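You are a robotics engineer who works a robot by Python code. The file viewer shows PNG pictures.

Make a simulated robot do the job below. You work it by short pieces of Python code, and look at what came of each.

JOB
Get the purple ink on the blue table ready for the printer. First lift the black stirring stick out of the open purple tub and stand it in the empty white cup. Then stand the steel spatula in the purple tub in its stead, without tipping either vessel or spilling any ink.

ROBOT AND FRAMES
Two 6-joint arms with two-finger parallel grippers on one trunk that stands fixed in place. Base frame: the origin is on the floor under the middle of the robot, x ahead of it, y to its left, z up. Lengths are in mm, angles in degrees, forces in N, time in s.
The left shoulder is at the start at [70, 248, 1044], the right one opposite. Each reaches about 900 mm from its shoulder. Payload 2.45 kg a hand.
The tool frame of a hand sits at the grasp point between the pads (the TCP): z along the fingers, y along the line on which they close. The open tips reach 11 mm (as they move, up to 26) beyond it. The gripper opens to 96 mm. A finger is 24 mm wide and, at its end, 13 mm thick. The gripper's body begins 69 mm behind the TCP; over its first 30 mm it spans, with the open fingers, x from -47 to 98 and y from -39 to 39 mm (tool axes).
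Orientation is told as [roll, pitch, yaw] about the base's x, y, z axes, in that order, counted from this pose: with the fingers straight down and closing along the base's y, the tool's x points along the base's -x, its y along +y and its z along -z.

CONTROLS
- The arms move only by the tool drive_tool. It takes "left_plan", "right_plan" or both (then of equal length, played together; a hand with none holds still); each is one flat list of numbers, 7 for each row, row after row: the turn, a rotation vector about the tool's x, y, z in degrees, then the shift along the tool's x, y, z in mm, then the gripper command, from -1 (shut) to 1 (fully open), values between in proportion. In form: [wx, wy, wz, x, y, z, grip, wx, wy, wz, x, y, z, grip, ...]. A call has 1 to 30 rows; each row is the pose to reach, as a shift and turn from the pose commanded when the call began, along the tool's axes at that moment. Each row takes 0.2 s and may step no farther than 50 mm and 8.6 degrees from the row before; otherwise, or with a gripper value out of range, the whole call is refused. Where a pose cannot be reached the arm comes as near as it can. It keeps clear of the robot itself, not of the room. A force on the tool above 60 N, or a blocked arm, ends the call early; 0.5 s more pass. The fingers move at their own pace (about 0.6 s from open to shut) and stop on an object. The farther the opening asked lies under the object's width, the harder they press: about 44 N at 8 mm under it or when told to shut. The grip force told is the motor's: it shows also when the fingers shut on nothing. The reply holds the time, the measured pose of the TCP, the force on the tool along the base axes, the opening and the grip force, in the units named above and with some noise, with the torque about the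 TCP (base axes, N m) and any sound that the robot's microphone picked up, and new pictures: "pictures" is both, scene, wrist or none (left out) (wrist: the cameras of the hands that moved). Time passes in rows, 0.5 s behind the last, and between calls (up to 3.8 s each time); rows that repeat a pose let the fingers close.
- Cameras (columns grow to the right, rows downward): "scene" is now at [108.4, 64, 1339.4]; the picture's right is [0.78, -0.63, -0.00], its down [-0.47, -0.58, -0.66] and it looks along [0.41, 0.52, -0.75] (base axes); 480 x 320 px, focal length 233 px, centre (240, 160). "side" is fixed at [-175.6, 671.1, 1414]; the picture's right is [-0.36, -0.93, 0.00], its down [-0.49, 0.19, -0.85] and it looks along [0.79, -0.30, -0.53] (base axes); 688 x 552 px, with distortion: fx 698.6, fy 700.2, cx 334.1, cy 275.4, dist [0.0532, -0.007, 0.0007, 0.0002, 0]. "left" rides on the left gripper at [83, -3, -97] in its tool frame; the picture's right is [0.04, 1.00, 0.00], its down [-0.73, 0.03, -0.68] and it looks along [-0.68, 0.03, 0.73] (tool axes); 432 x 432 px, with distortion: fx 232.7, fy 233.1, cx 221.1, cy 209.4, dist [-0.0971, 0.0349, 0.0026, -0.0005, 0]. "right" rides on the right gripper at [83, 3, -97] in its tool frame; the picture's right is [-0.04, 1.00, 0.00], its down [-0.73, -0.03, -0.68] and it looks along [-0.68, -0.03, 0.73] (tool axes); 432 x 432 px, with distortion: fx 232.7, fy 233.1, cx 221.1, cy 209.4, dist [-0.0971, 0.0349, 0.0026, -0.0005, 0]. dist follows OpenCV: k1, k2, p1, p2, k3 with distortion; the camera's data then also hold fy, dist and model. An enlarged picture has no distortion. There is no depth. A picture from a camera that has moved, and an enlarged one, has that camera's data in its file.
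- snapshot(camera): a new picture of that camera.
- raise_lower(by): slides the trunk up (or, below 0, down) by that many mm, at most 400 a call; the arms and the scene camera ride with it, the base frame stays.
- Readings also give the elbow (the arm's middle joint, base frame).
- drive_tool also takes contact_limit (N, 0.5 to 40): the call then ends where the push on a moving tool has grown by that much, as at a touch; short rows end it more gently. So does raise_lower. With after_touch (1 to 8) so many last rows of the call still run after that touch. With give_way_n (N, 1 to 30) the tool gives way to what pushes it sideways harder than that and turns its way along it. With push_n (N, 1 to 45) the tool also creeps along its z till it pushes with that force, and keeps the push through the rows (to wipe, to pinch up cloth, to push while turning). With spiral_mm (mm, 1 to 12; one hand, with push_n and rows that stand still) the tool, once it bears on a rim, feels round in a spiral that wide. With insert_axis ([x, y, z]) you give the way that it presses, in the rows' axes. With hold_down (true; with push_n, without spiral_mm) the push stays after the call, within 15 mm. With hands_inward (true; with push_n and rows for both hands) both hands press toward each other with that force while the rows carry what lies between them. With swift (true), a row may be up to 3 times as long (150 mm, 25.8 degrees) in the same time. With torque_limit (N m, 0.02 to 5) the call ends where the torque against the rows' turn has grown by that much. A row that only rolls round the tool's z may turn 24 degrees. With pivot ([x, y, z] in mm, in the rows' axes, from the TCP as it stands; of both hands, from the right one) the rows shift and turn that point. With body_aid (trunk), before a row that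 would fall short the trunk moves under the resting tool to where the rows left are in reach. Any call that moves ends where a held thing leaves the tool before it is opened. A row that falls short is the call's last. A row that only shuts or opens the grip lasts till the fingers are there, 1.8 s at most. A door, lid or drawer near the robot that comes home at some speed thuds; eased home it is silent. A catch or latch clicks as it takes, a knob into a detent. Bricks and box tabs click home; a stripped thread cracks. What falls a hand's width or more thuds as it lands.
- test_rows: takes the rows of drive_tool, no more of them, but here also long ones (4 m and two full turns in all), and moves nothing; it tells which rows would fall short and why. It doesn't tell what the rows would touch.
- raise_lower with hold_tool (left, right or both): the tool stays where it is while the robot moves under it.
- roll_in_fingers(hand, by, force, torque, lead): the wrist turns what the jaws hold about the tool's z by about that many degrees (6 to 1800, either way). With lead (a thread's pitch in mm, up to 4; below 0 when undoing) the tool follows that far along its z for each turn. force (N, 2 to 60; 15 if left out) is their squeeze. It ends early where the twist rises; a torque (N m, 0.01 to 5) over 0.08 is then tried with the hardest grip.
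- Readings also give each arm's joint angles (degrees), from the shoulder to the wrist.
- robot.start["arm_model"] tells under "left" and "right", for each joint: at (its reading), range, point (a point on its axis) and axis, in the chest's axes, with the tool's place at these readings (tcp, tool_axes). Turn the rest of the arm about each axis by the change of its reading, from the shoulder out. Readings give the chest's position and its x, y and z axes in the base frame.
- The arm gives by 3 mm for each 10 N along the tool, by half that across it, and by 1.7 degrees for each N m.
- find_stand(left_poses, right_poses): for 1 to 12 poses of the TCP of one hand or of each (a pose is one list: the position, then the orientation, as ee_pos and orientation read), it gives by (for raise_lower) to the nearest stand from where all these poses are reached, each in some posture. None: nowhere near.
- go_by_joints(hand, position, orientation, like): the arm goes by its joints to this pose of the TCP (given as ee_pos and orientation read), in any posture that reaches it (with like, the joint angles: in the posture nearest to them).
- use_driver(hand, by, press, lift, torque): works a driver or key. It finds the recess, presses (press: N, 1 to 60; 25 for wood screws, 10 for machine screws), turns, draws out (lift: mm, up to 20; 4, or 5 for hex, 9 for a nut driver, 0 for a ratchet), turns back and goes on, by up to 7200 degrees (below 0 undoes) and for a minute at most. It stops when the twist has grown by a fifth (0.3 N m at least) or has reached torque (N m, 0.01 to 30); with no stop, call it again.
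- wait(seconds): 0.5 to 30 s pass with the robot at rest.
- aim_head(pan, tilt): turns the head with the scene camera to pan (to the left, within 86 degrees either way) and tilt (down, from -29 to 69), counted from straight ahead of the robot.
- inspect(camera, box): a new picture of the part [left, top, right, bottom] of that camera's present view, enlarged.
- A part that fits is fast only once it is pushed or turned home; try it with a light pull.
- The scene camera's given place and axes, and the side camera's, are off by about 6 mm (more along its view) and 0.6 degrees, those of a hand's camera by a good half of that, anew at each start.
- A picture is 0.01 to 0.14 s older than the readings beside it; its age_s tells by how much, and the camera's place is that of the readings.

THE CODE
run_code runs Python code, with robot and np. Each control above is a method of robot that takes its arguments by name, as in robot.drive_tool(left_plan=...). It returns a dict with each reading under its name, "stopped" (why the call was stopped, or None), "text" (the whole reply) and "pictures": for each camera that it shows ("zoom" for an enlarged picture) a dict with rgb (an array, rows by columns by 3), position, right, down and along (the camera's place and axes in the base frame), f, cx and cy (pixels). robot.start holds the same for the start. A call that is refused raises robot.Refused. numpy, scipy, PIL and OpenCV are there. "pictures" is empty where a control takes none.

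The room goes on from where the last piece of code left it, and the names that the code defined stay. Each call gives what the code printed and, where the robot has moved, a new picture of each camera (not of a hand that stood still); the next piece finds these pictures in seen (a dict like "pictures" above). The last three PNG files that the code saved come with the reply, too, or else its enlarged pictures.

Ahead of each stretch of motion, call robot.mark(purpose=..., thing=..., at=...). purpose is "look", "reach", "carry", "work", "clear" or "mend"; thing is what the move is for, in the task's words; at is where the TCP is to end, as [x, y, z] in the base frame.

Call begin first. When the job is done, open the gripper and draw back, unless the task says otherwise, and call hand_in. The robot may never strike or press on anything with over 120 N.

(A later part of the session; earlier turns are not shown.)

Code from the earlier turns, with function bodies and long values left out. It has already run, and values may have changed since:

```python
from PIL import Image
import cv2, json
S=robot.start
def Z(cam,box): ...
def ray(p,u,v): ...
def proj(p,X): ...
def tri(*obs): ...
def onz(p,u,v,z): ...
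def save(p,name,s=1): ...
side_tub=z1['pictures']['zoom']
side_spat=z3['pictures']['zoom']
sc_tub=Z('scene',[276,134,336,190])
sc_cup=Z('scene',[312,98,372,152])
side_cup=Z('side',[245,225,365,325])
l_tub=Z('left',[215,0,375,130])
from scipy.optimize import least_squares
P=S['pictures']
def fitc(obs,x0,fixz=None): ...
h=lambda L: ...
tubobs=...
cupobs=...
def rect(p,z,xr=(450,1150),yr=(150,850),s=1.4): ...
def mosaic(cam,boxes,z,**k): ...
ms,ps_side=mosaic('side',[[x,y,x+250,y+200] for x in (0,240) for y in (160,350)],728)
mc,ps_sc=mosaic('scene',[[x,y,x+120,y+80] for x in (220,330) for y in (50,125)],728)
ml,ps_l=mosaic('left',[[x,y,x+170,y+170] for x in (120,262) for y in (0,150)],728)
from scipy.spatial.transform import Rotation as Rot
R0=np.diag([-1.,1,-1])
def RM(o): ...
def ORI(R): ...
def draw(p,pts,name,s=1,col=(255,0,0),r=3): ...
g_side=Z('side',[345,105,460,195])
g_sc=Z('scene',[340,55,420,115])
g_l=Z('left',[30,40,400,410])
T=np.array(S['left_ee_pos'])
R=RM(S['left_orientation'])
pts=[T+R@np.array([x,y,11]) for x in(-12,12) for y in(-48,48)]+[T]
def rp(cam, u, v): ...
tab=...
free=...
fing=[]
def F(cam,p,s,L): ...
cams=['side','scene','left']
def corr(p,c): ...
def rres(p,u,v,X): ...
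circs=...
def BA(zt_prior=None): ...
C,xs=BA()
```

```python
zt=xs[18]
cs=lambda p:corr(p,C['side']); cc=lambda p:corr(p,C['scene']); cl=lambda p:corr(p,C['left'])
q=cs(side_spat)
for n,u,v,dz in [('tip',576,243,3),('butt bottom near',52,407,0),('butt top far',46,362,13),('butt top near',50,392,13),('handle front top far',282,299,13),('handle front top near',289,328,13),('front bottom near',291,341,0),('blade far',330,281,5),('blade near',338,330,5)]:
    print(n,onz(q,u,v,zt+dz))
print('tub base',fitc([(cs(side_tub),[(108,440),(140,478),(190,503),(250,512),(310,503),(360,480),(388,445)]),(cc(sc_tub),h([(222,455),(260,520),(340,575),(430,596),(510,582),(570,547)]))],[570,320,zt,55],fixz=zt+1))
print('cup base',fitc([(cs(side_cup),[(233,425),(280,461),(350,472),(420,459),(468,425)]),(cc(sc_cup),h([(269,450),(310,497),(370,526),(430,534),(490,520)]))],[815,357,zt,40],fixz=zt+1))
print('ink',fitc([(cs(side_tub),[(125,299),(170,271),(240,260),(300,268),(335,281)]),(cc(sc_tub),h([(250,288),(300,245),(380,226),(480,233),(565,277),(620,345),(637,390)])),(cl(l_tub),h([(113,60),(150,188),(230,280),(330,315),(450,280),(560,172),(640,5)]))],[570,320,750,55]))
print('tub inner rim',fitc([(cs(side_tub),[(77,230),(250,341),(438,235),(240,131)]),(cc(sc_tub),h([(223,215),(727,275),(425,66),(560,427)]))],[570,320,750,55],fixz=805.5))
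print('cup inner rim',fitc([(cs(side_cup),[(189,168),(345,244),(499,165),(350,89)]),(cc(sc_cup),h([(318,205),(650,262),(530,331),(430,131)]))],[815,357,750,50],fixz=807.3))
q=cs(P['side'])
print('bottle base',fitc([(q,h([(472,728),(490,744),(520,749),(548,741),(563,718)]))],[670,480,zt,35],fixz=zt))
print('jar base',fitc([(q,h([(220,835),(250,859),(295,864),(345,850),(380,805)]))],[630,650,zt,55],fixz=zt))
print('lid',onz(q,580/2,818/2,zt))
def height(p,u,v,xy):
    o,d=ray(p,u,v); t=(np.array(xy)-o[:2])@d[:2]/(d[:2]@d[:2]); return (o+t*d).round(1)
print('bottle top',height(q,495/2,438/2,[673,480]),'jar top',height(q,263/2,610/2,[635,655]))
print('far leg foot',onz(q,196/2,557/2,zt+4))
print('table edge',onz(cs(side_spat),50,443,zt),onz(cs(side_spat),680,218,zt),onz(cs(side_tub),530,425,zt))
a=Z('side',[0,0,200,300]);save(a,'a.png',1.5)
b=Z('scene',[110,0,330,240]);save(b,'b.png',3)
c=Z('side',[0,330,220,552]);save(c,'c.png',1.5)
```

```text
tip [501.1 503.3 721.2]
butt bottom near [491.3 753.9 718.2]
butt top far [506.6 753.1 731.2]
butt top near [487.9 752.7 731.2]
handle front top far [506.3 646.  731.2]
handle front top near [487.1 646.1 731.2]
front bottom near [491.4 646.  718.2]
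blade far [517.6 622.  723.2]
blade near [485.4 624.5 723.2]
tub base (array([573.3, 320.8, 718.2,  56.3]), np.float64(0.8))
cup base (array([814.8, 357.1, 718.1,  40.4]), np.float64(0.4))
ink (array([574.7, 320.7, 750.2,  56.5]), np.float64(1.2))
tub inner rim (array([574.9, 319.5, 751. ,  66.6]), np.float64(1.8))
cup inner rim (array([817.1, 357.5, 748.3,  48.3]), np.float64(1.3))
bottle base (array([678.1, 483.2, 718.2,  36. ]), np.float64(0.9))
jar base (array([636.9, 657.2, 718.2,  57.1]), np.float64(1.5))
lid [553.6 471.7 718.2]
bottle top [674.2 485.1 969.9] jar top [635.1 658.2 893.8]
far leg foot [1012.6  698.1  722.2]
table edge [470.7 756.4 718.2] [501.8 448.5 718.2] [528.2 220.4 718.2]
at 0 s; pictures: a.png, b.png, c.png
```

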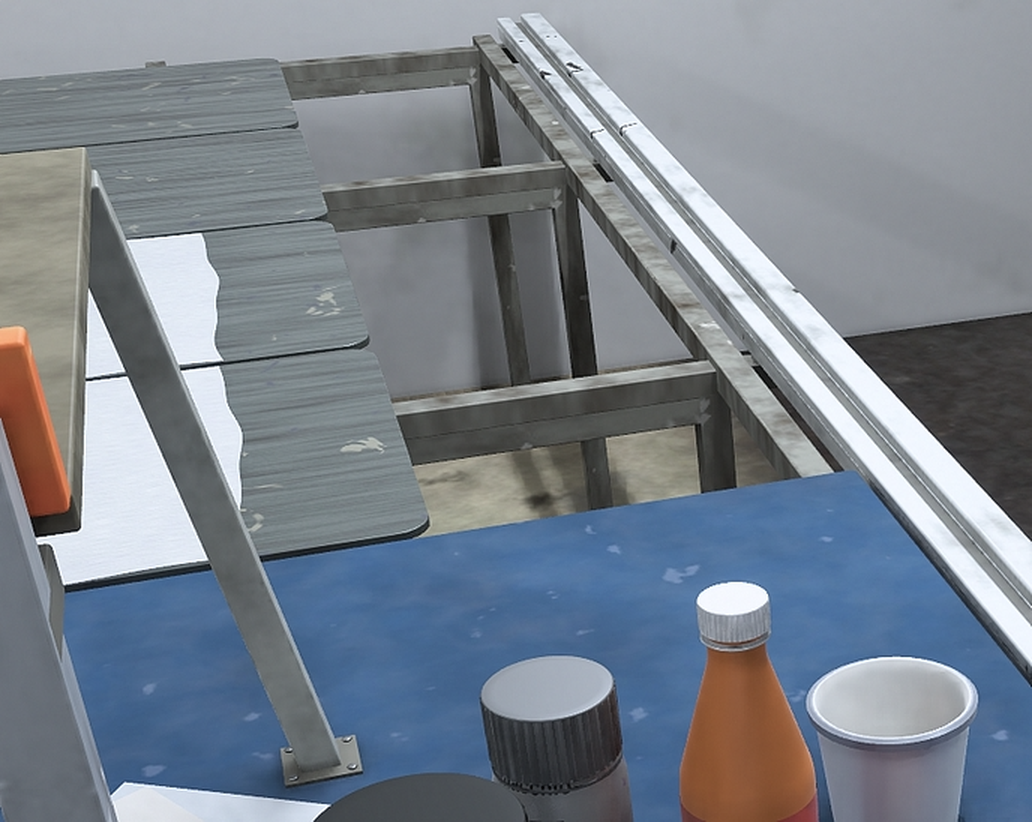

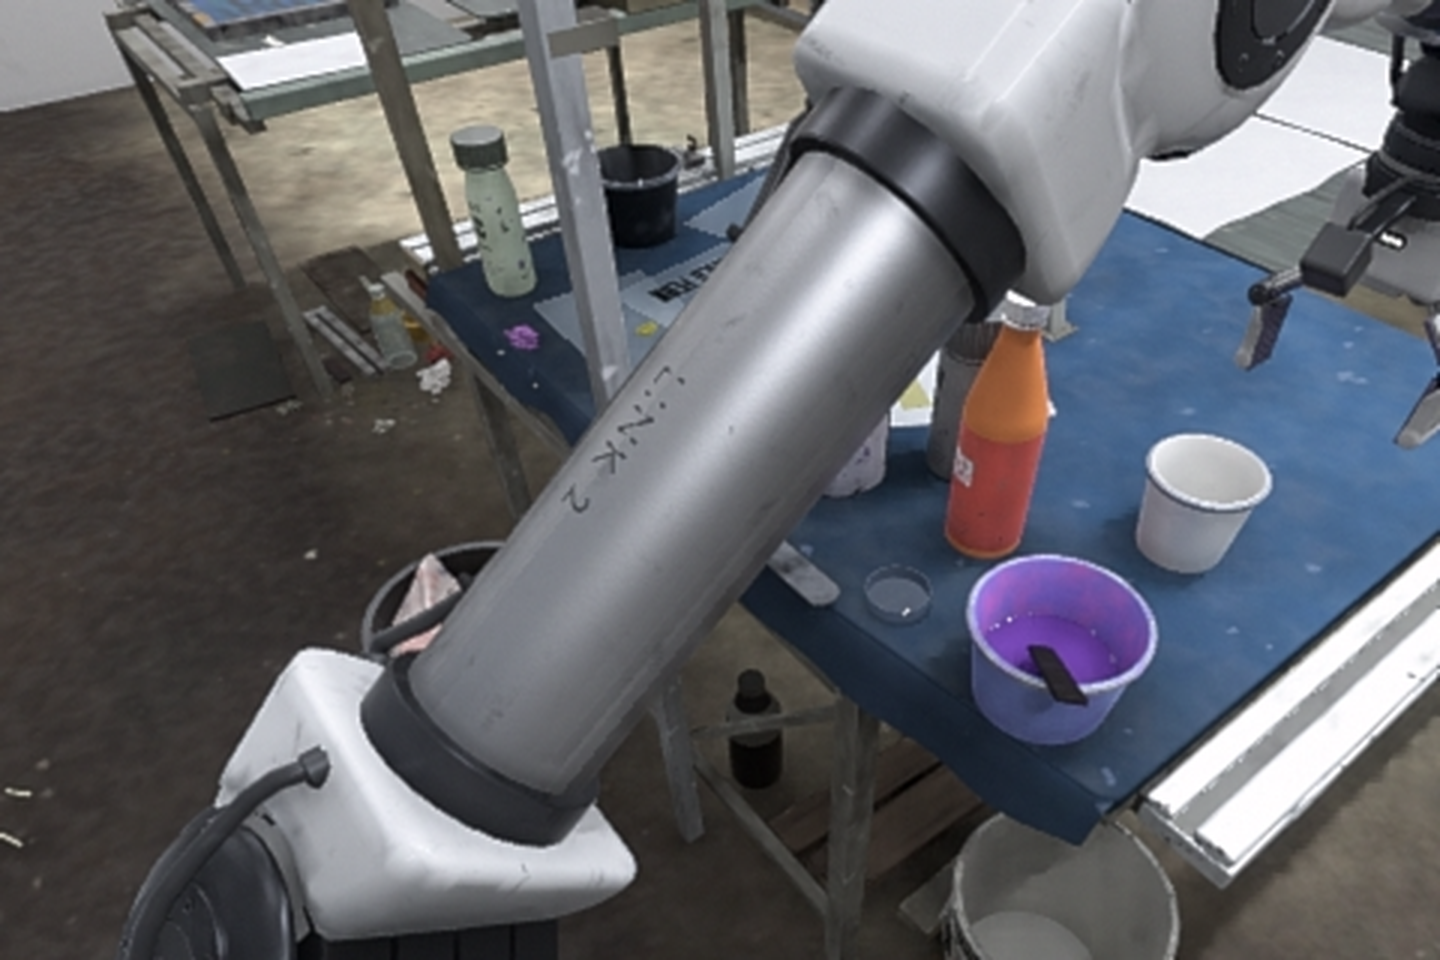

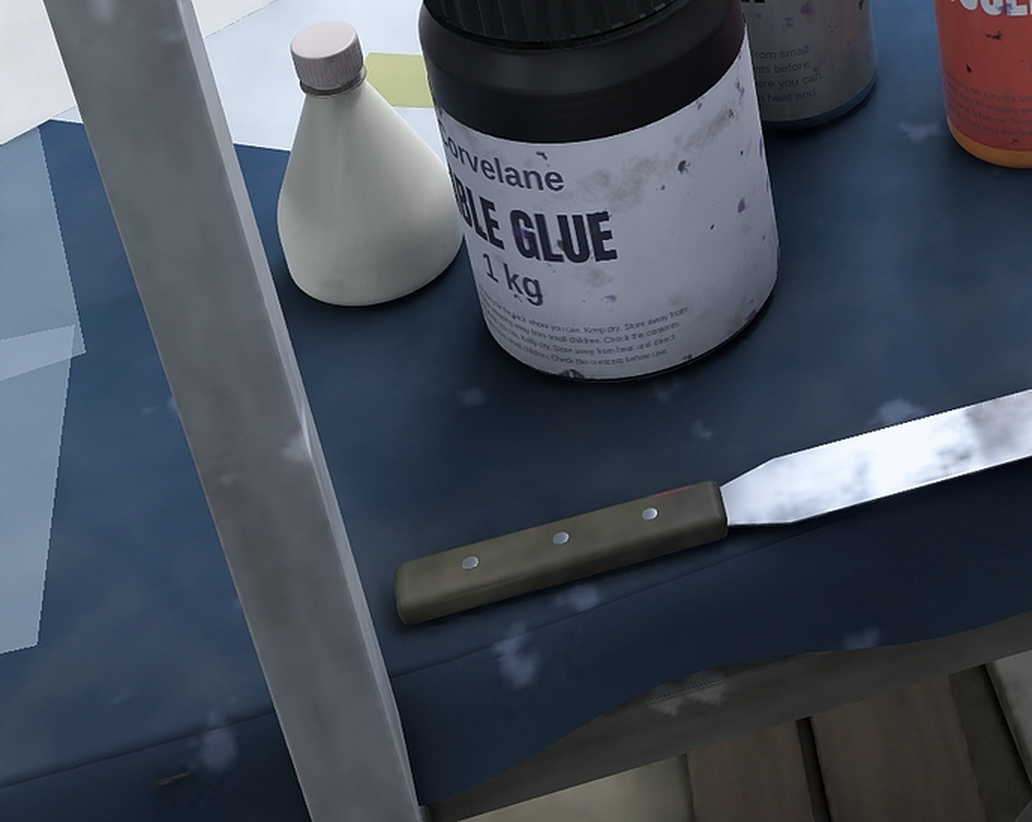

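```python
za,zb,zc=a,b,c
print('post foot',onz(cc(zb),692/3,836/3,0))
print('mark on post',tri((cs(zc),296/1.5,447/1.5),(cc(zb),607/3,369/3)))
def plane(p,a,b):
    o,d1=ray(p,*a);_,d2=ray(p,*b);n=np.cross(d1,d2);n/=np.linalg.norm(n);return n,n@o
p1=plane(cs(zc),(170/1.5,0),(402/1.5,820/1.5)); p2=plane(cc(zb),(538/3,0),(607/3,390/3))
p3=plane(cs(zc),(193/1.5,0),(420/1.5,820/1.5)); p4=plane(cc(zb),(573/3,0),(630/3,365/3))
for z in (0,718,900,1100,1300):
    print(z,[np.linalg.solve([a[0],b[0],[0,0,1]],[a[1],b[1],z]).round() for a,b in((p1,p2),(p3,p4))])
q=cs(za)
print('far leg top',height(q,95/1.5,175/1.5,[1012,698]))
for z in (1150,1180,1200,1230): print(z,'shelf far',onz(q,87/1.5,148/1.5,z),'near',onz(q,80/1.5,500/1.5,z),'orange',onz(q,68/1.5,510/1.5,z))
print('brace',tri((q,52/1.5,548/1.5),(cc(zb),549/3,35/3)))
```

```text
post foot [448.1 764.4   0. ]
mark on post (array([444.3, 764.6, 854.1]), [2.5, 2.5])
0 [array([440., 769.,   0.]), array([470., 768.,   0.])]
718 [array([441., 765., 718.]), array([468., 763., 718.])]
900 [array([442., 764., 900.]), array([468., 761., 900.])]
1100 [array([ 442.,  762., 1100.]), array([ 467.,  760., 1100.])]
1300 [array([ 443.,  761., 1300.]), array([ 467.,  759., 1300.])]
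far leg top [1008.8  750.6 1122.2]
1150 shelf far [ 953.9  747.9 1150. ] near [ 478.5  746.7 1150. ] orange [ 471.4  750.3 1150. ]
1180 shelf far [ 826.9  740.1 1180. ] near [ 404.8  739.  1180. ] orange [ 398.6  742.2 1180. ]
1200 shelf far [ 742.2  734.9 1200. ] near [ 355.8  733.9 1200. ] orange [ 350.1  736.8 1200. ]
1230 shelf far [ 615.1  727.1 1230. ] near [ 282.2  726.3 1230. ] orange [ 277.3  728.8 1230. ]
brace (array([ 445.9,  754.5, 1136.7]), [11.0, 11.0])
at 0 s; pictures: none, as the robot has not moved
```

```python
from scipy.spatial.transform import Slerp, RotationSpline
from scipy.interpolate import PchipInterpolator, CubicSpline
AM=S['arm_model']['left']
def FK(q,chest=None):
    ch=np.array(S['chest position'] if chest is None else chest); A=np.array(S['chest axes']).T
    Rr=np.eye(3);t=np.zeros(3);pts=[];axs=[]
    for i in range(7):
        p=np.array(AM['point'][i]);a=np.array(AM['axis'][i])
        pts.append(ch+A@(Rr@p+t));axs.append(A@Rr@a)
        Ri=Rot.from_rotvec(a*np.radians(q[i]-AM['at'][i])).as_matrix()
        t=Rr@(p-Ri@p)+t;Rr=Rr@Ri
    return ch+A@(Rr@AM['tcp']+t),A@Rr@np.array(AM['tool_axes']).T,np.array(pts),np.array(axs)
def IK(T,R,q0,chest=None):
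    idx=[0,1,3,4,5,6];rg=np.array(AM['range'])[idx]
    def f(x):
        q=np.zeros(7);q[idx]=x;t,r,_,_=FK(q,chest)
        return np.r_[t-T,200*Rot.from_matrix(r.T@R).as_rotvec()]
    s=least_squares(f,np.clip(np.array(q0)[idx],rg[:,0]+.1,rg[:,1]-.1),bounds=(rg[:,0],rg[:,1]));q=np.zeros(7);q[idx]=s.x
    return q,np.abs(s.fun).max()
q0=S['left_joint angles'];print(FK(q0)[0])
for n,T_,o in [('stick',[497,259,848],[0,-15,41.7]),('lift',[490,255,975],[0,0,41.7]),('overcup',[735,285,985],[0,0,41.7]),('cup',[750,298,868],[0,-5,41.7]),
  ('pre',[497,680,850],[0,0,90]),('spat',[497,680,745],[0,0,90]),('spat10',[497,680,745],[0,-10,90]),('carry',[520,480,950],[0,-40,90]),('tub',[574,410,840],[0,-36,90]),('tub',[540,405,840],[0,-36,110])]:
    q0,e=IK(np.array(T_,float),RM(o),q0);pts=FK(q0)[2]
    print(n,q0.round(),round(e,1),'elbow',pts[3].round(),'p5',pts[4].round(),'wrist',pts[5].round(),FK(q0)[3][5].round(2))
```

```text
[ 674.64207345  246.86080684 1010.75534226]
stick [144.  -6.   0. 123. -31. -12.  75.] 0.0 elbow [ 316.  209. 1326.] p5 [ 381.  212. 1245.] wrist [ 457.  224. 1048.] [-0.52 -0.81 -0.25]
lift [157.   2.   0. 111.  -2. -46.  43.] 0.0 elbow [ 246.  257. 1377.] p5 [ 339.  257. 1329.] wrist [ 490.  255. 1182.] [-0.01 -1.   -0.  ]
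overcup [115.   3.   0.  27.  -1. -88.  39.] 0.0 elbow [ 423.  268. 1172.] p5 [ 524.  274. 1199.] wrist [ 735.  285. 1192.] [ 0.05 -1.   -0.  ]
cup [110.   4.   0.  39.  -5. -68.  40.] 0.0 elbow [ 432.  270. 1144.] p5 [ 536.  276. 1141.] wrist [ 737.  286. 1074.] [ 0.03 -1.   -0.06]
pre [137.  55.   0.  67. -43. -63.  69.] 0.0 elbow [ 238.  556. 1179.] p5 [ 322.  612. 1154.] wrist [ 497.  680. 1057.] [ 0.36 -0.93 -0.  ]
spat [121.  54.   0.  64. -33. -50.  63.] 0.0 elbow [ 277.  549. 1131.] p5 [ 352.  606. 1087.] wrist [497. 680. 952.] [ 0.45 -0.89 -0.  ]
spat10 [124.  53.   0.  73. -52. -44.  81.] 0.0 elbow [ 274.  547. 1145.] p5 [ 352.  594. 1094.] wrist [497. 644. 948.] [ 0.16 -0.97 -0.17]
carry [146.  18.   0. 106. -72. -59. 130.] 0.0 elbow [ 293.  365. 1323.] p5 [ 381.  365. 1267.] wrist [ 520.  347. 1108.] [-0.64 -0.59 -0.49]
tub [129.   6.   0.  96. -60. -48. 133.] 0.0 elbow [ 380.  289. 1253.] p5 [ 460.  291. 1185.] wrist [ 574.  289. 1007.] [-0.68 -0.59 -0.43]
tub [128.   7.   0.  94. -49. -56. 141.] 0.0 elbow [ 383.  290. 1249.] p5 [ 464.  293. 1183.] wrist [ 582.  291. 1007.] [-0.56 -0.74 -0.37]
at 0 s; pictures: none, as the robot has not moved
```

```python
cmd={'T':np.array([680.3,248.0,1009.0]),'R':RM([0,0.1,0]),'g':1.0}
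G=lambda w: float(np.clip(w/48-1,-1,1))
def path(wps,n=None,v=32,w=6.0):
    Ts=[cmd['T']]+[np.array(a[0],float) for a in wps]; Rs=[cmd['R']]+[a[1] for a in wps]; gs=[cmd['g']]+[a[2] for a in wps]
    seg=[max(np.linalg.norm(Ts[i+1]-Ts[i])/v,np.degrees(Rot.from_matrix(Rs[i].T@Rs[i+1]).magnitude())/w,1e-3) for i in range(len(wps))]
    s=np.r_[0,np.cumsum(seg)]
    if n is None: n=int(np.clip(np.ceil(s[-1]*1.25),3,30))
    t=np.arange(1,n+1)/n; a=.22; vm=1/(1-a)
    u=np.where(t<a,vm*t*t/(2*a),np.where(t>1-a,1-vm*(1-t)**2/(2*a),vm*(t-a/2)))*s[-1]
    Tp=PchipInterpolator(s,np.array(Ts))(u)
    rv=PchipInterpolator(s,np.array([Rot.from_matrix(Rs[0].T@r).as_rotvec() for r in Rs]))(u)
    g=np.interp(u,s,gs)
    rows=np.c_[np.degrees(rv),(Tp-Ts[0])@Rs[0],g]
    return rows,Tp,[Rs[0]@Rot.from_rotvec(r).as_matrix() for r in rv]
def show(r):
    print({k:r[k] for k in r if k in('stopped','time_s','left_ee_pos','left_orientation','left_ft_force','left_wrist_torque','left_width','left_grip_force','left_joint angles','left_elbow','chest position') or 'sound' in k})
def go(wps,n=None,v=32,w=6.0,**kw):
    global last
    rows,Tp,Rp=path(wps,n,v,w)
    last=robot.drive_tool(left_plan=[float(x) for x in rows.ravel()],**kw)
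    if last['stopped']:
        cmd.update(T=np.array(last['left_ee_pos']),R=RM(last['left_orientation']),g=wps[-1][2]); print(last['text'])
    else:
        cmd.update(T=Tp[-1],R=Rp[-1],g=wps[-1][2]); show(last)
    return last
def test(wps,**k):
    rows,_,_=path(wps,**k); print(len(rows),robot.test_rows(left_plan=[float(x) for x in rows.ravel()])['text'])
top=np.array([483,246,854.8]); ink=np.array([586.4,338,749.7]); ds=(ink-top)/np.linalg.norm(ink-top)
Rg=RM([0,-12,41.7]); gp=top+ds*24-np.array([0,0,3.5])
pre=gp-Rg[:,2]*75
print(gp,pre)
wp=[(pre+[45,0,45],RM([0,-10,34]),G(68)),(pre,Rg,G(60))]
test(wp)
robot.mark(purpose='reach',thing='black stirring stick',at=[float(x) for x in gp-Rg[:,2]*10])
go(wp)
```

```text
[497.27963217 258.70528201 836.78559632] [485.63702165 248.33209442 910.14666637]
10 every row is in reach
{'stopped': None, 'time_s': 3.0, 'left_ee_pos': [484.6, 247.5, 909.1], 'left_orientation': [-0.3, -12.2, 41.7], 'left_ft_force': [-0.2, -0.1, 0.8], 'left_wrist_torque': [-0.03, -0.01, 0.03], 'left_width': 61.2, 'left_grip_force': 0.1, 'left_joint angles': [153.9, -7.1, 0.0, 123.3, -6.0, -21.4, 50.7], 'left_elbow': [261.4, 203.7, 1364.3], 'chest position': [3.9, 0.3, 1044.7]}
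at 3 s; pictures: scene, left, side
```

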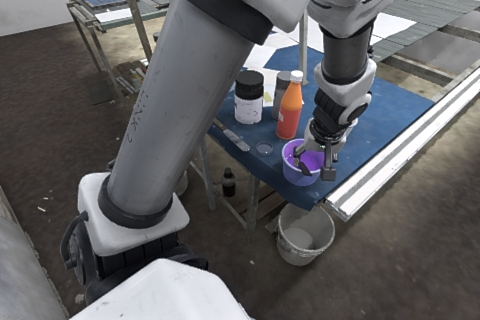

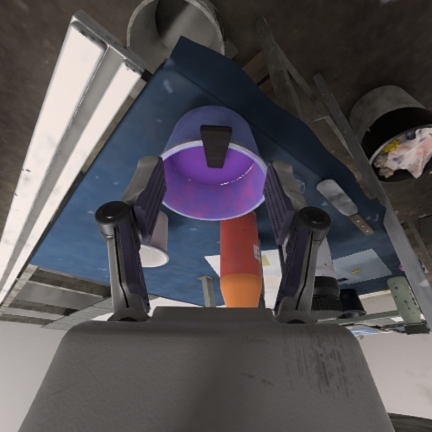

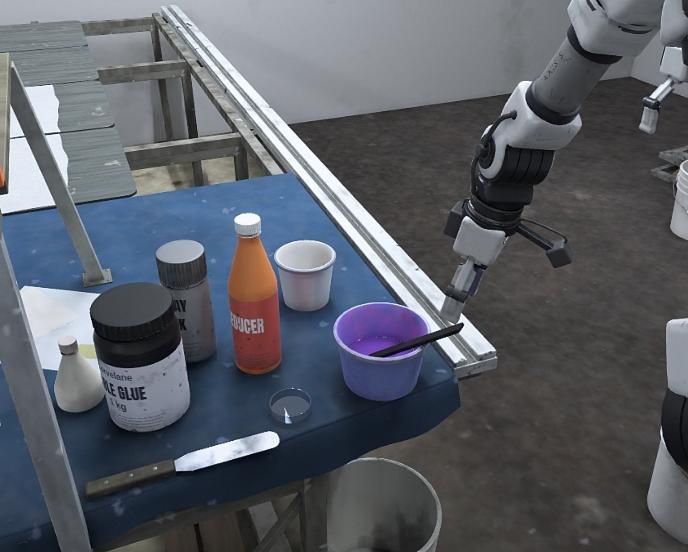

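```python
def circ(c,r,n=36):
    t=np.linspace(0,2*np.pi,n,endpoint=False); return list(np.c_[c[0]+r*np.cos(t),c[1]+r*np.sin(t),np.full(n,c[2])])
l2=Z('left',[150,95,280,225]); s2=Z('side',[400,250,520,360]); l2s=Z('left',[300,155,400,255])
T2=np.array(last['left_ee_pos']);R2=RM(last['left_orientation'])
fp=xs[36+2*len(tab):].reshape(-1,3)
draw(cl(l2),list(fp[:4])+circ(xs[28:31],xs[31])+circ([573.3,320.8,zt],56.3),'a.png',2,r=2)
draw(cs(s2),list(fp[:4])+[T2+R2@np.array([x,y,20]) for x in(-12,12) for y in(-31,31)]+[T2,gp],'b.png',1.5)
draw(cl(l2s),[[501.1,503.3,721.2],[506.6,753.1,731.2],[487.9,752.7,731.2],[506.3,646,731.2],[487.1,646.1,731.2]],'c.png',2)
```

```text
at 3 s; pictures: a.png, b.png, c.png
```

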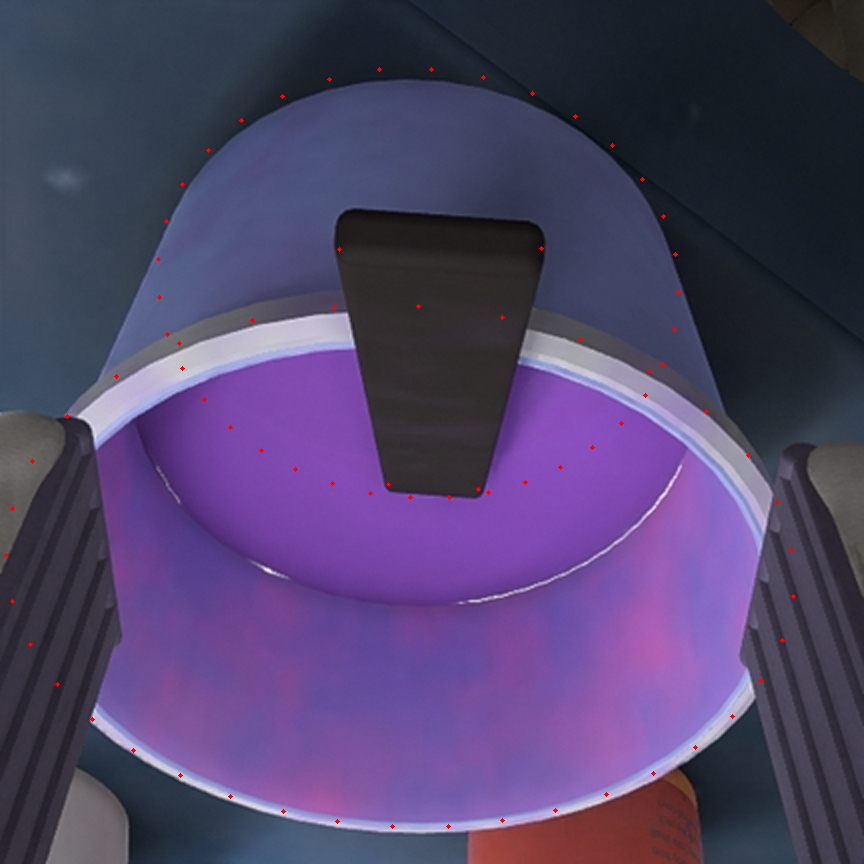

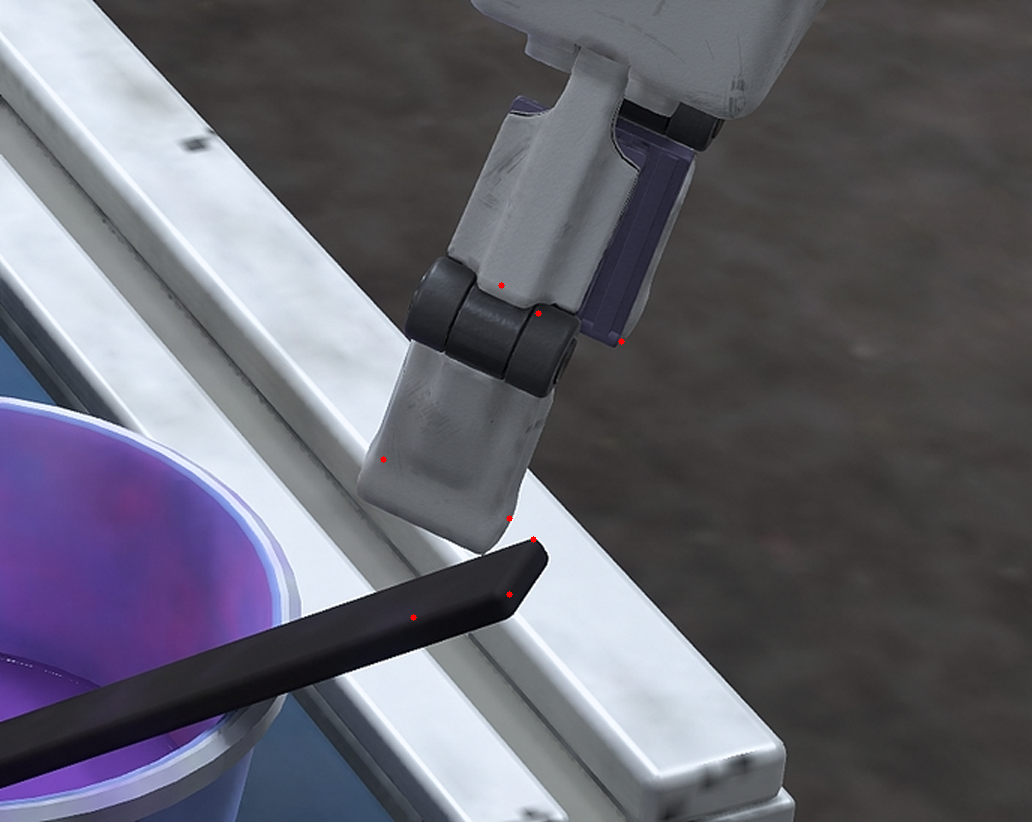

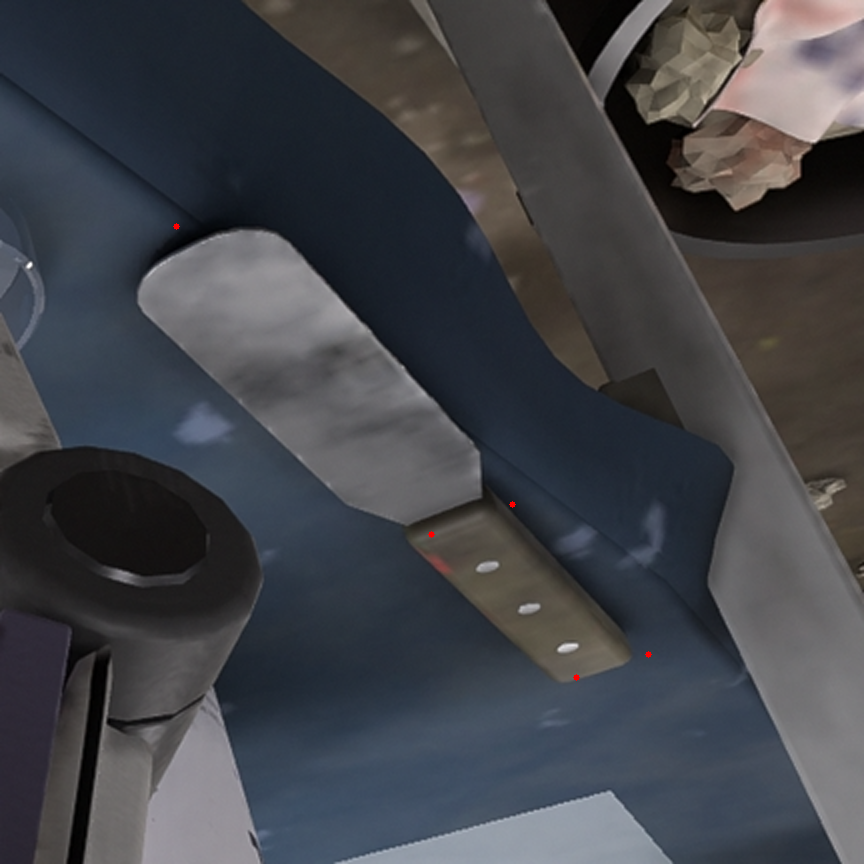

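```python
free[0].append(('left',l2,541/2,260/2));free[1].append(('left',l2,338/2,247/2));free[2].append(('left',l2,387/2,490/2));free[3].append(('left',l2,481/2,497/2))
circs[0].append(('left',l2,h([(78,417),(150,362),(250,323),(345,311),(535,331),(620,370),(700,428),(768,505),(745,707),(640,788),(530,824),(410,832),(290,820),(170,774),(95,722)])))
tab[13].append(('left',l2s,203/2,425/2))
tab[12].append(('left',l2,63/2,179/2))
tab.append([('side',zc,701/1.5,430/1.5),('left',l2s,262/2,556/2)]); tab.pop()
free+= [[('side',zc,650/1.5,514/1.5),('left',l2s,487/2,567/2)],[('side',zc,560/1.5,538/1.5),('left',l2s,529/2,608/2)],[('side',zc,470/1.5,563/1.5),('left',l2s,568/2,648/2)],
 [('side',zc,775/1.5,458/1.5),('left',l2s,346/2,503/2)],[('side',zc,790/1.5,522/1.5),('left',l2s,480/2,451/2)]]
C,xs=BA(); zt=xs[18]; fp=xs[36+2*len(tab):].reshape(-1,3)
print('tub base',fitc([(cs(side_tub),[(108,440),(140,478),(190,503),(250,512),(310,503),(360,480),(388,445)]),(cc(sc_tub),h([(222,455),(260,520),(340,575),(430,596),(510,582),(570,547)])),(cl(l2),h([(190,185),(280,110),(410,79),(540,107),(640,185)]))],[570,320,zt,55]))
print('lower corners',tri((cs(s2),511/1.5,618/1.5),(cl(l2),538/2,224/2)),tri((cs(s2),548/1.5,560/1.5),(cl(l2),342/2,211/2)))
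top=fp[:2].mean(0);ink=fp[2:4].mean(0);ds=(ink-top)/np.linalg.norm(ink-top);print(top,ink,np.degrees(np.arctan2(ds[1],ds[0])),np.degrees(np.arcsin(-ds[2])))
```

```text
rms 2.8688902591005996 50.96895819149016
[[-8.51 -2.5   0.99 -0.09 -0.17  0.08]
 [ 4.36 -1.67 10.33 -0.14 -0.14 -0.2 ]
 [ 2.4  -0.    2.76 -0.    0.32  0.12]]
zt 720.6184309503606 [ 11.8  48.7  10.2  13.5  61.  -36.2  11.5  50.1 -31.8]
circ [573.7 320.2 807.1  70.8 813.9 356.8 808.9  53. ]
[[475.8 253.3 856.8]
 [491.1 239.2 854.6]
 [591.9 329.9 751.8]
 [579.4 345.5 751.6]
 [501.1 503.4 725.8]
 [500.7 667.9 732.7]
 [500.8 698.1 732.5]
 [500.7 727.8 732.7]
 [516.3 622.4 727. ]
 [484.8 623.3 726.9]]
tub base (array([572.9, 320.7, 721.2,  55.9]), np.float64(0.8))
lower corners (array([475.4, 252.8, 851.7]), [0.1, 0.1]) (array([488.6, 237.5, 851.4]), [0.2, 0.2])
[483.42603471 246.25570865 855.72431409] [585.67606255 337.67143948 751.73236617] 41.79802396006875 37.16937609050962
at 3 s; pictures: none, as the robot has not moved
```

```python
tab[12].pop()
C,xs=BA(); zt=xs[18]; fp=xs[36+2*len(tab):].reshape(-1,3)
top=fp[:2].mean(0);ink=fp[2:4].mean(0);ds=(ink-top)/np.linalg.norm(ink-top)
ws=np.cross([0,0,1],ds);ws/=np.linalg.norm(ws); ns=np.cross(ds,ws)
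topc=top-ns*2.7
gp=topc+ds*22; Tg=gp-Rg[:,2]*9
print(topc,ns,gp,Tg)
assert np.linalg.norm(gp-[496,257,839])<5
robot.mark(purpose='reach',thing='black stirring stick',at=[float(x) for x in Tg])
rows,Tp,Rp=path([(Tg,Rg,G(44))],n=5)
rows=np.vstack([rows]+[np.r_[rows[-1,:6],G(w)] for w in (32,10)])
last=robot.drive_tool(left_plan=[float(x) for x in rows.ravel()]);show(last)
cmd.update(T=Tg,R=Rg,g=G(10))
s3=Z('side',[320,250,520,410]);l3=Z('left',[130,100,310,280])
```

```text
rms 0.47062795581782085 2.109071916285808
[[-8.44 -3.11 -0.48 -0.14 -0.18  0.05]
 [ 4.76 -1.82  9.61 -0.17 -0.19 -0.21]
 [ 2.32  0.03  2.91  0.03  0.36  0.08]]
zt 720.0193079291672 [ 11.8  48.8  10.2  13.4  61.1 -36.1  11.4  50.  -31.8]
circ [573.6 320.3 806.8  70.9 813.8 357.  808.4  53.1]
[[475.6 253.2 856.8]
 [490.9 239.1 854.6]
 [591.7 329.9 751.7]
 [579.3 345.5 751.4]
 [500.7 503.6 725.4]
 [500.4 668.4 732.1]
 [500.5 698.6 731.9]
 [500.4 728.3 732.1]
 [516.  622.8 726.5]
 [484.5 623.6 726.3]]
[482.04716117 245.04273695 853.5089335 ] [0.45030299 0.40314036 0.7966838 ] [495.10561239 256.73350708 840.21221415] [493.70849913 255.48872457 849.01554256]
{'stopped': None, 'time_s': 5.3, 'left_ee_pos': [491.5, 254.8, 849.3], 'left_orientation': [0.1, -11.9, 41.7], 'left_ft_force': [-0.1, -0.1, 0.0], 'left_wrist_torque': [0.0, 0.01, -0.01], 'left_width': 21.9, 'left_grip_force': 43.8, 'left_joint angles': [144.4, -5.1, 0.0, 123.0, -19.2, -13.3, 63.2], 'left_elbow': [309.5, 216.3, 1332.1], 'chest position': [4.0, 0.3, 1044.7]}
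at 5 s; pictures: scene, left, side, 035_zoom.png, 036_zoom.png
```

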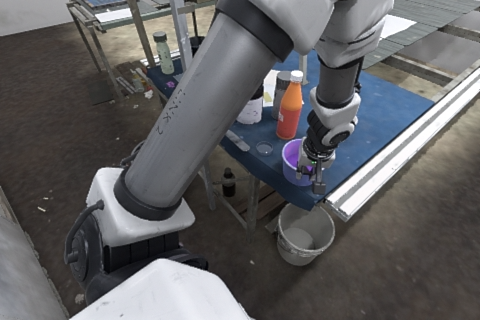

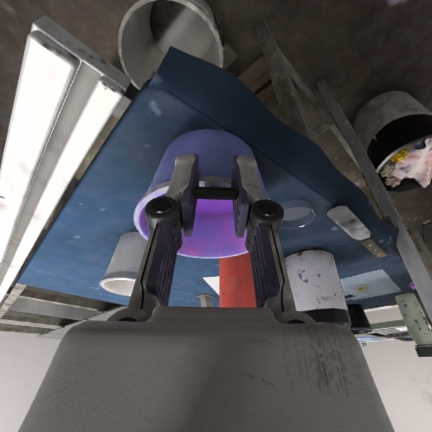

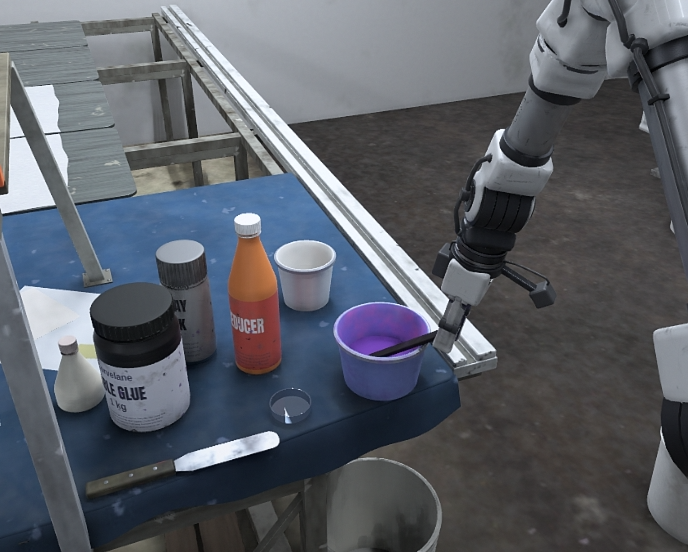

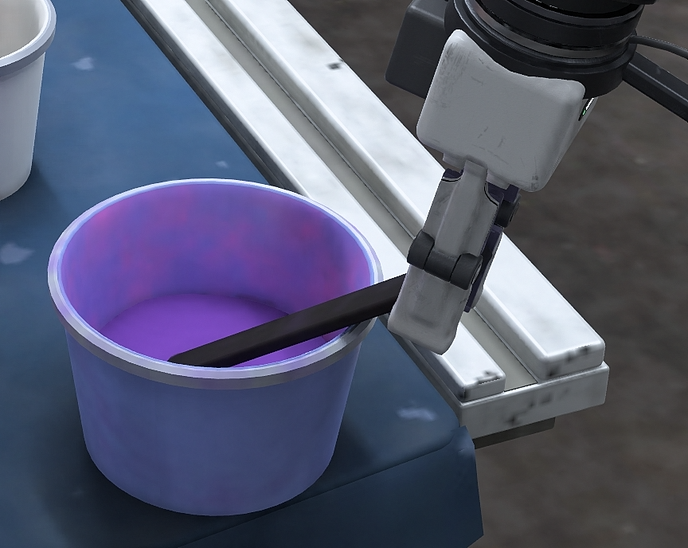

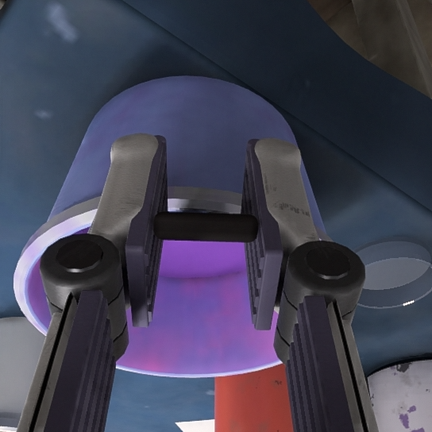

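```python
Tm=np.array([492.2,255.0,849.2]);Rm=RM(last['left_orientation'])
tip_t=Rm.T@(topc+ds*211-Tm); top_t=Rm.T@(topc-Tm); print(tip_t,top_t,topc+ds*211)
tubc=xs[28:31].copy();cupc=xs[32:35].copy()
def at_tip(p,R,g,tt=None): return (np.array(p,float)-R@(tip_t if tt is None else tt),R,g)
gH=G(10)
wp=[at_tip([594,339,760],RM([0,-8,41.7]),gH),at_tip([586,324,832],RM([0,0,41.7]),gH)]
print(wp[0][0],wp[1][0]); test(wp,n=12)
robot.mark(purpose='carry',thing='black stirring stick',at=[float(x) for x in wp[-1][0]])
go(wp,n=12)
T4=np.array(last['left_ee_pos']);R4=RM(last['left_orientation'])
s4=Z('side',[320,210,520,410]);c4=Z('scene',[265,115,365,195]);l4=Z('left',[130,100,310,280])
pts=[T4+R4@tip_t,T4+R4@top_t]
draw(cs(s4),pts,'a.png',1.5);draw(cc(c4),pts,'b.png',2);draw(cl(l4),pts,'c.png',1.5)
```

```text
[-125.17985083   -0.54448473  152.30376165] [13.01058429 -0.66802422 -7.14650765] [607.28957976 357.16785044 725.98130704]
[485.25714069 242.84289493 893.39988389] [492.17373595 241.13309653 984.30376165]
12 every row is in reach
{'stopped': None, 'time_s': 8.2, 'left_ee_pos': [490.2, 240.4, 985.8], 'left_orientation': [-0.2, 0.0, 41.6], 'left_ft_force': [0.7, 0.5, 0.6], 'left_wrist_torque': [-0.03, -0.02, -0.02], 'left_width': 21.9, 'left_grip_force': 44.3, 'left_joint angles': [158.5, -1.3, 0.0, 111.5, 1.8, -46.8, 40.8], 'left_elbow': [237.5, 242.2, 1383.7], 'chest position': [3.7, 0.3, 1044.7]}
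at 8 s; pictures: scene, left, side, a.png, b.png, c.png
```

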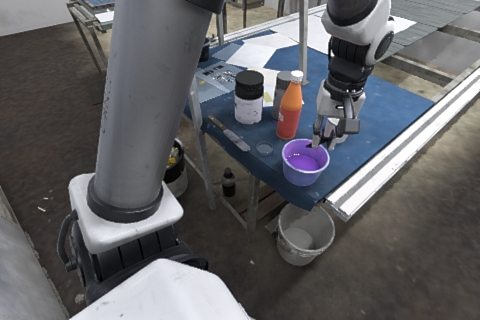

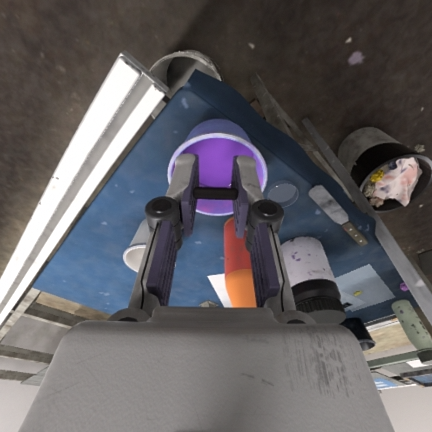

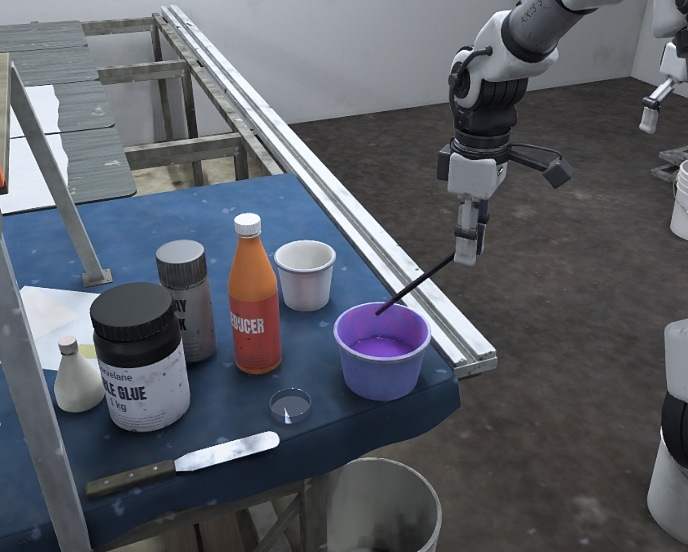

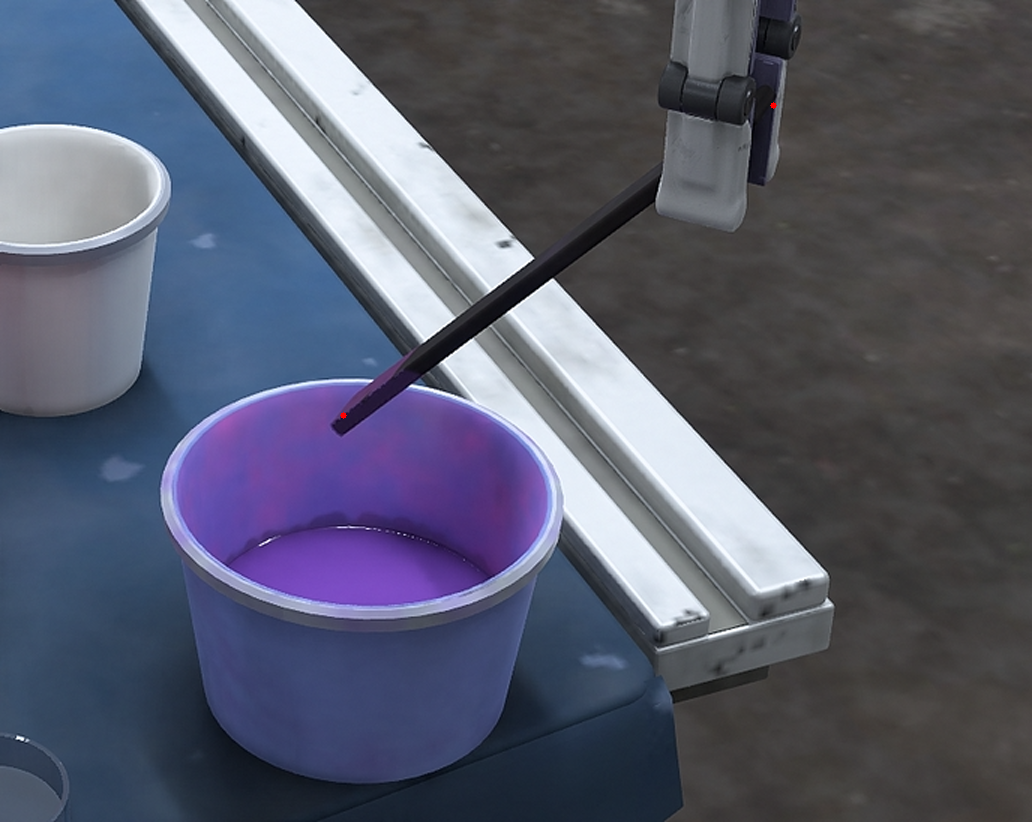

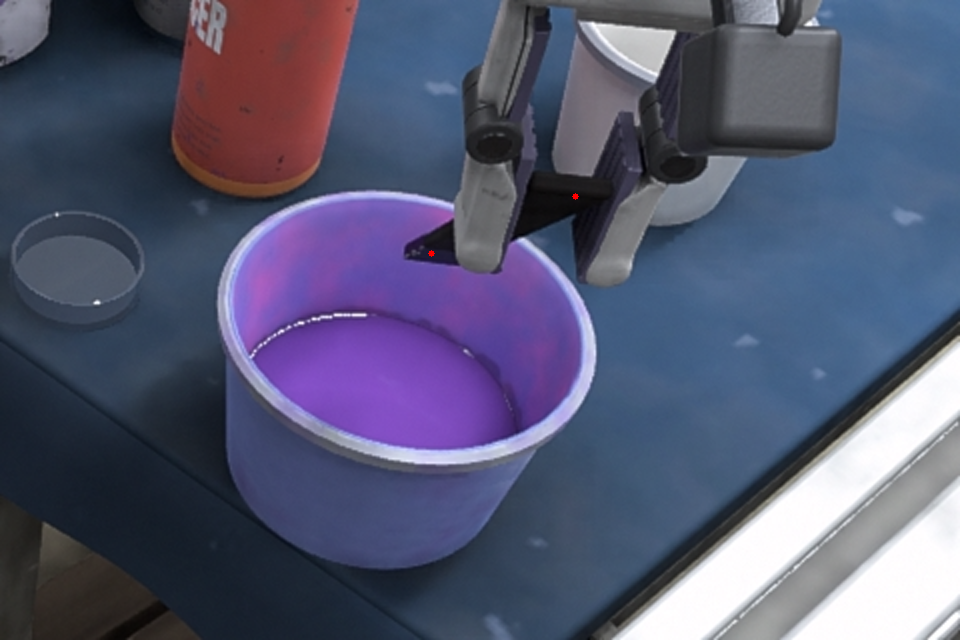

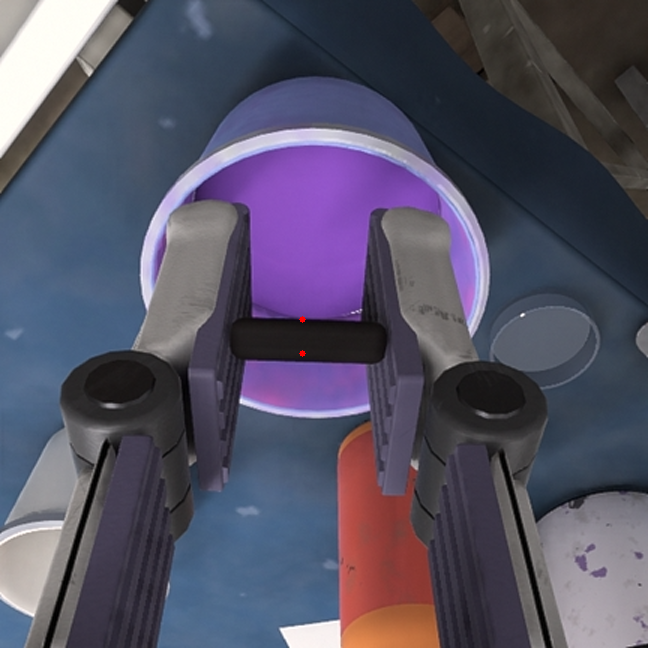

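```python
s5=Z('side',[365,232,480,324]);c5=Z('scene',[285,122,345,172])
pts=[T4+R4@(t+[0,y,0]) for t in(tip_t,top_t) for y in(-11,11)]
draw(cs(s5),pts,'a.png',2,r=2);draw(cc(c5),pts,'b.png',2.5,r=2)
```

```text
at 8 s; pictures: a.png, b.png
```

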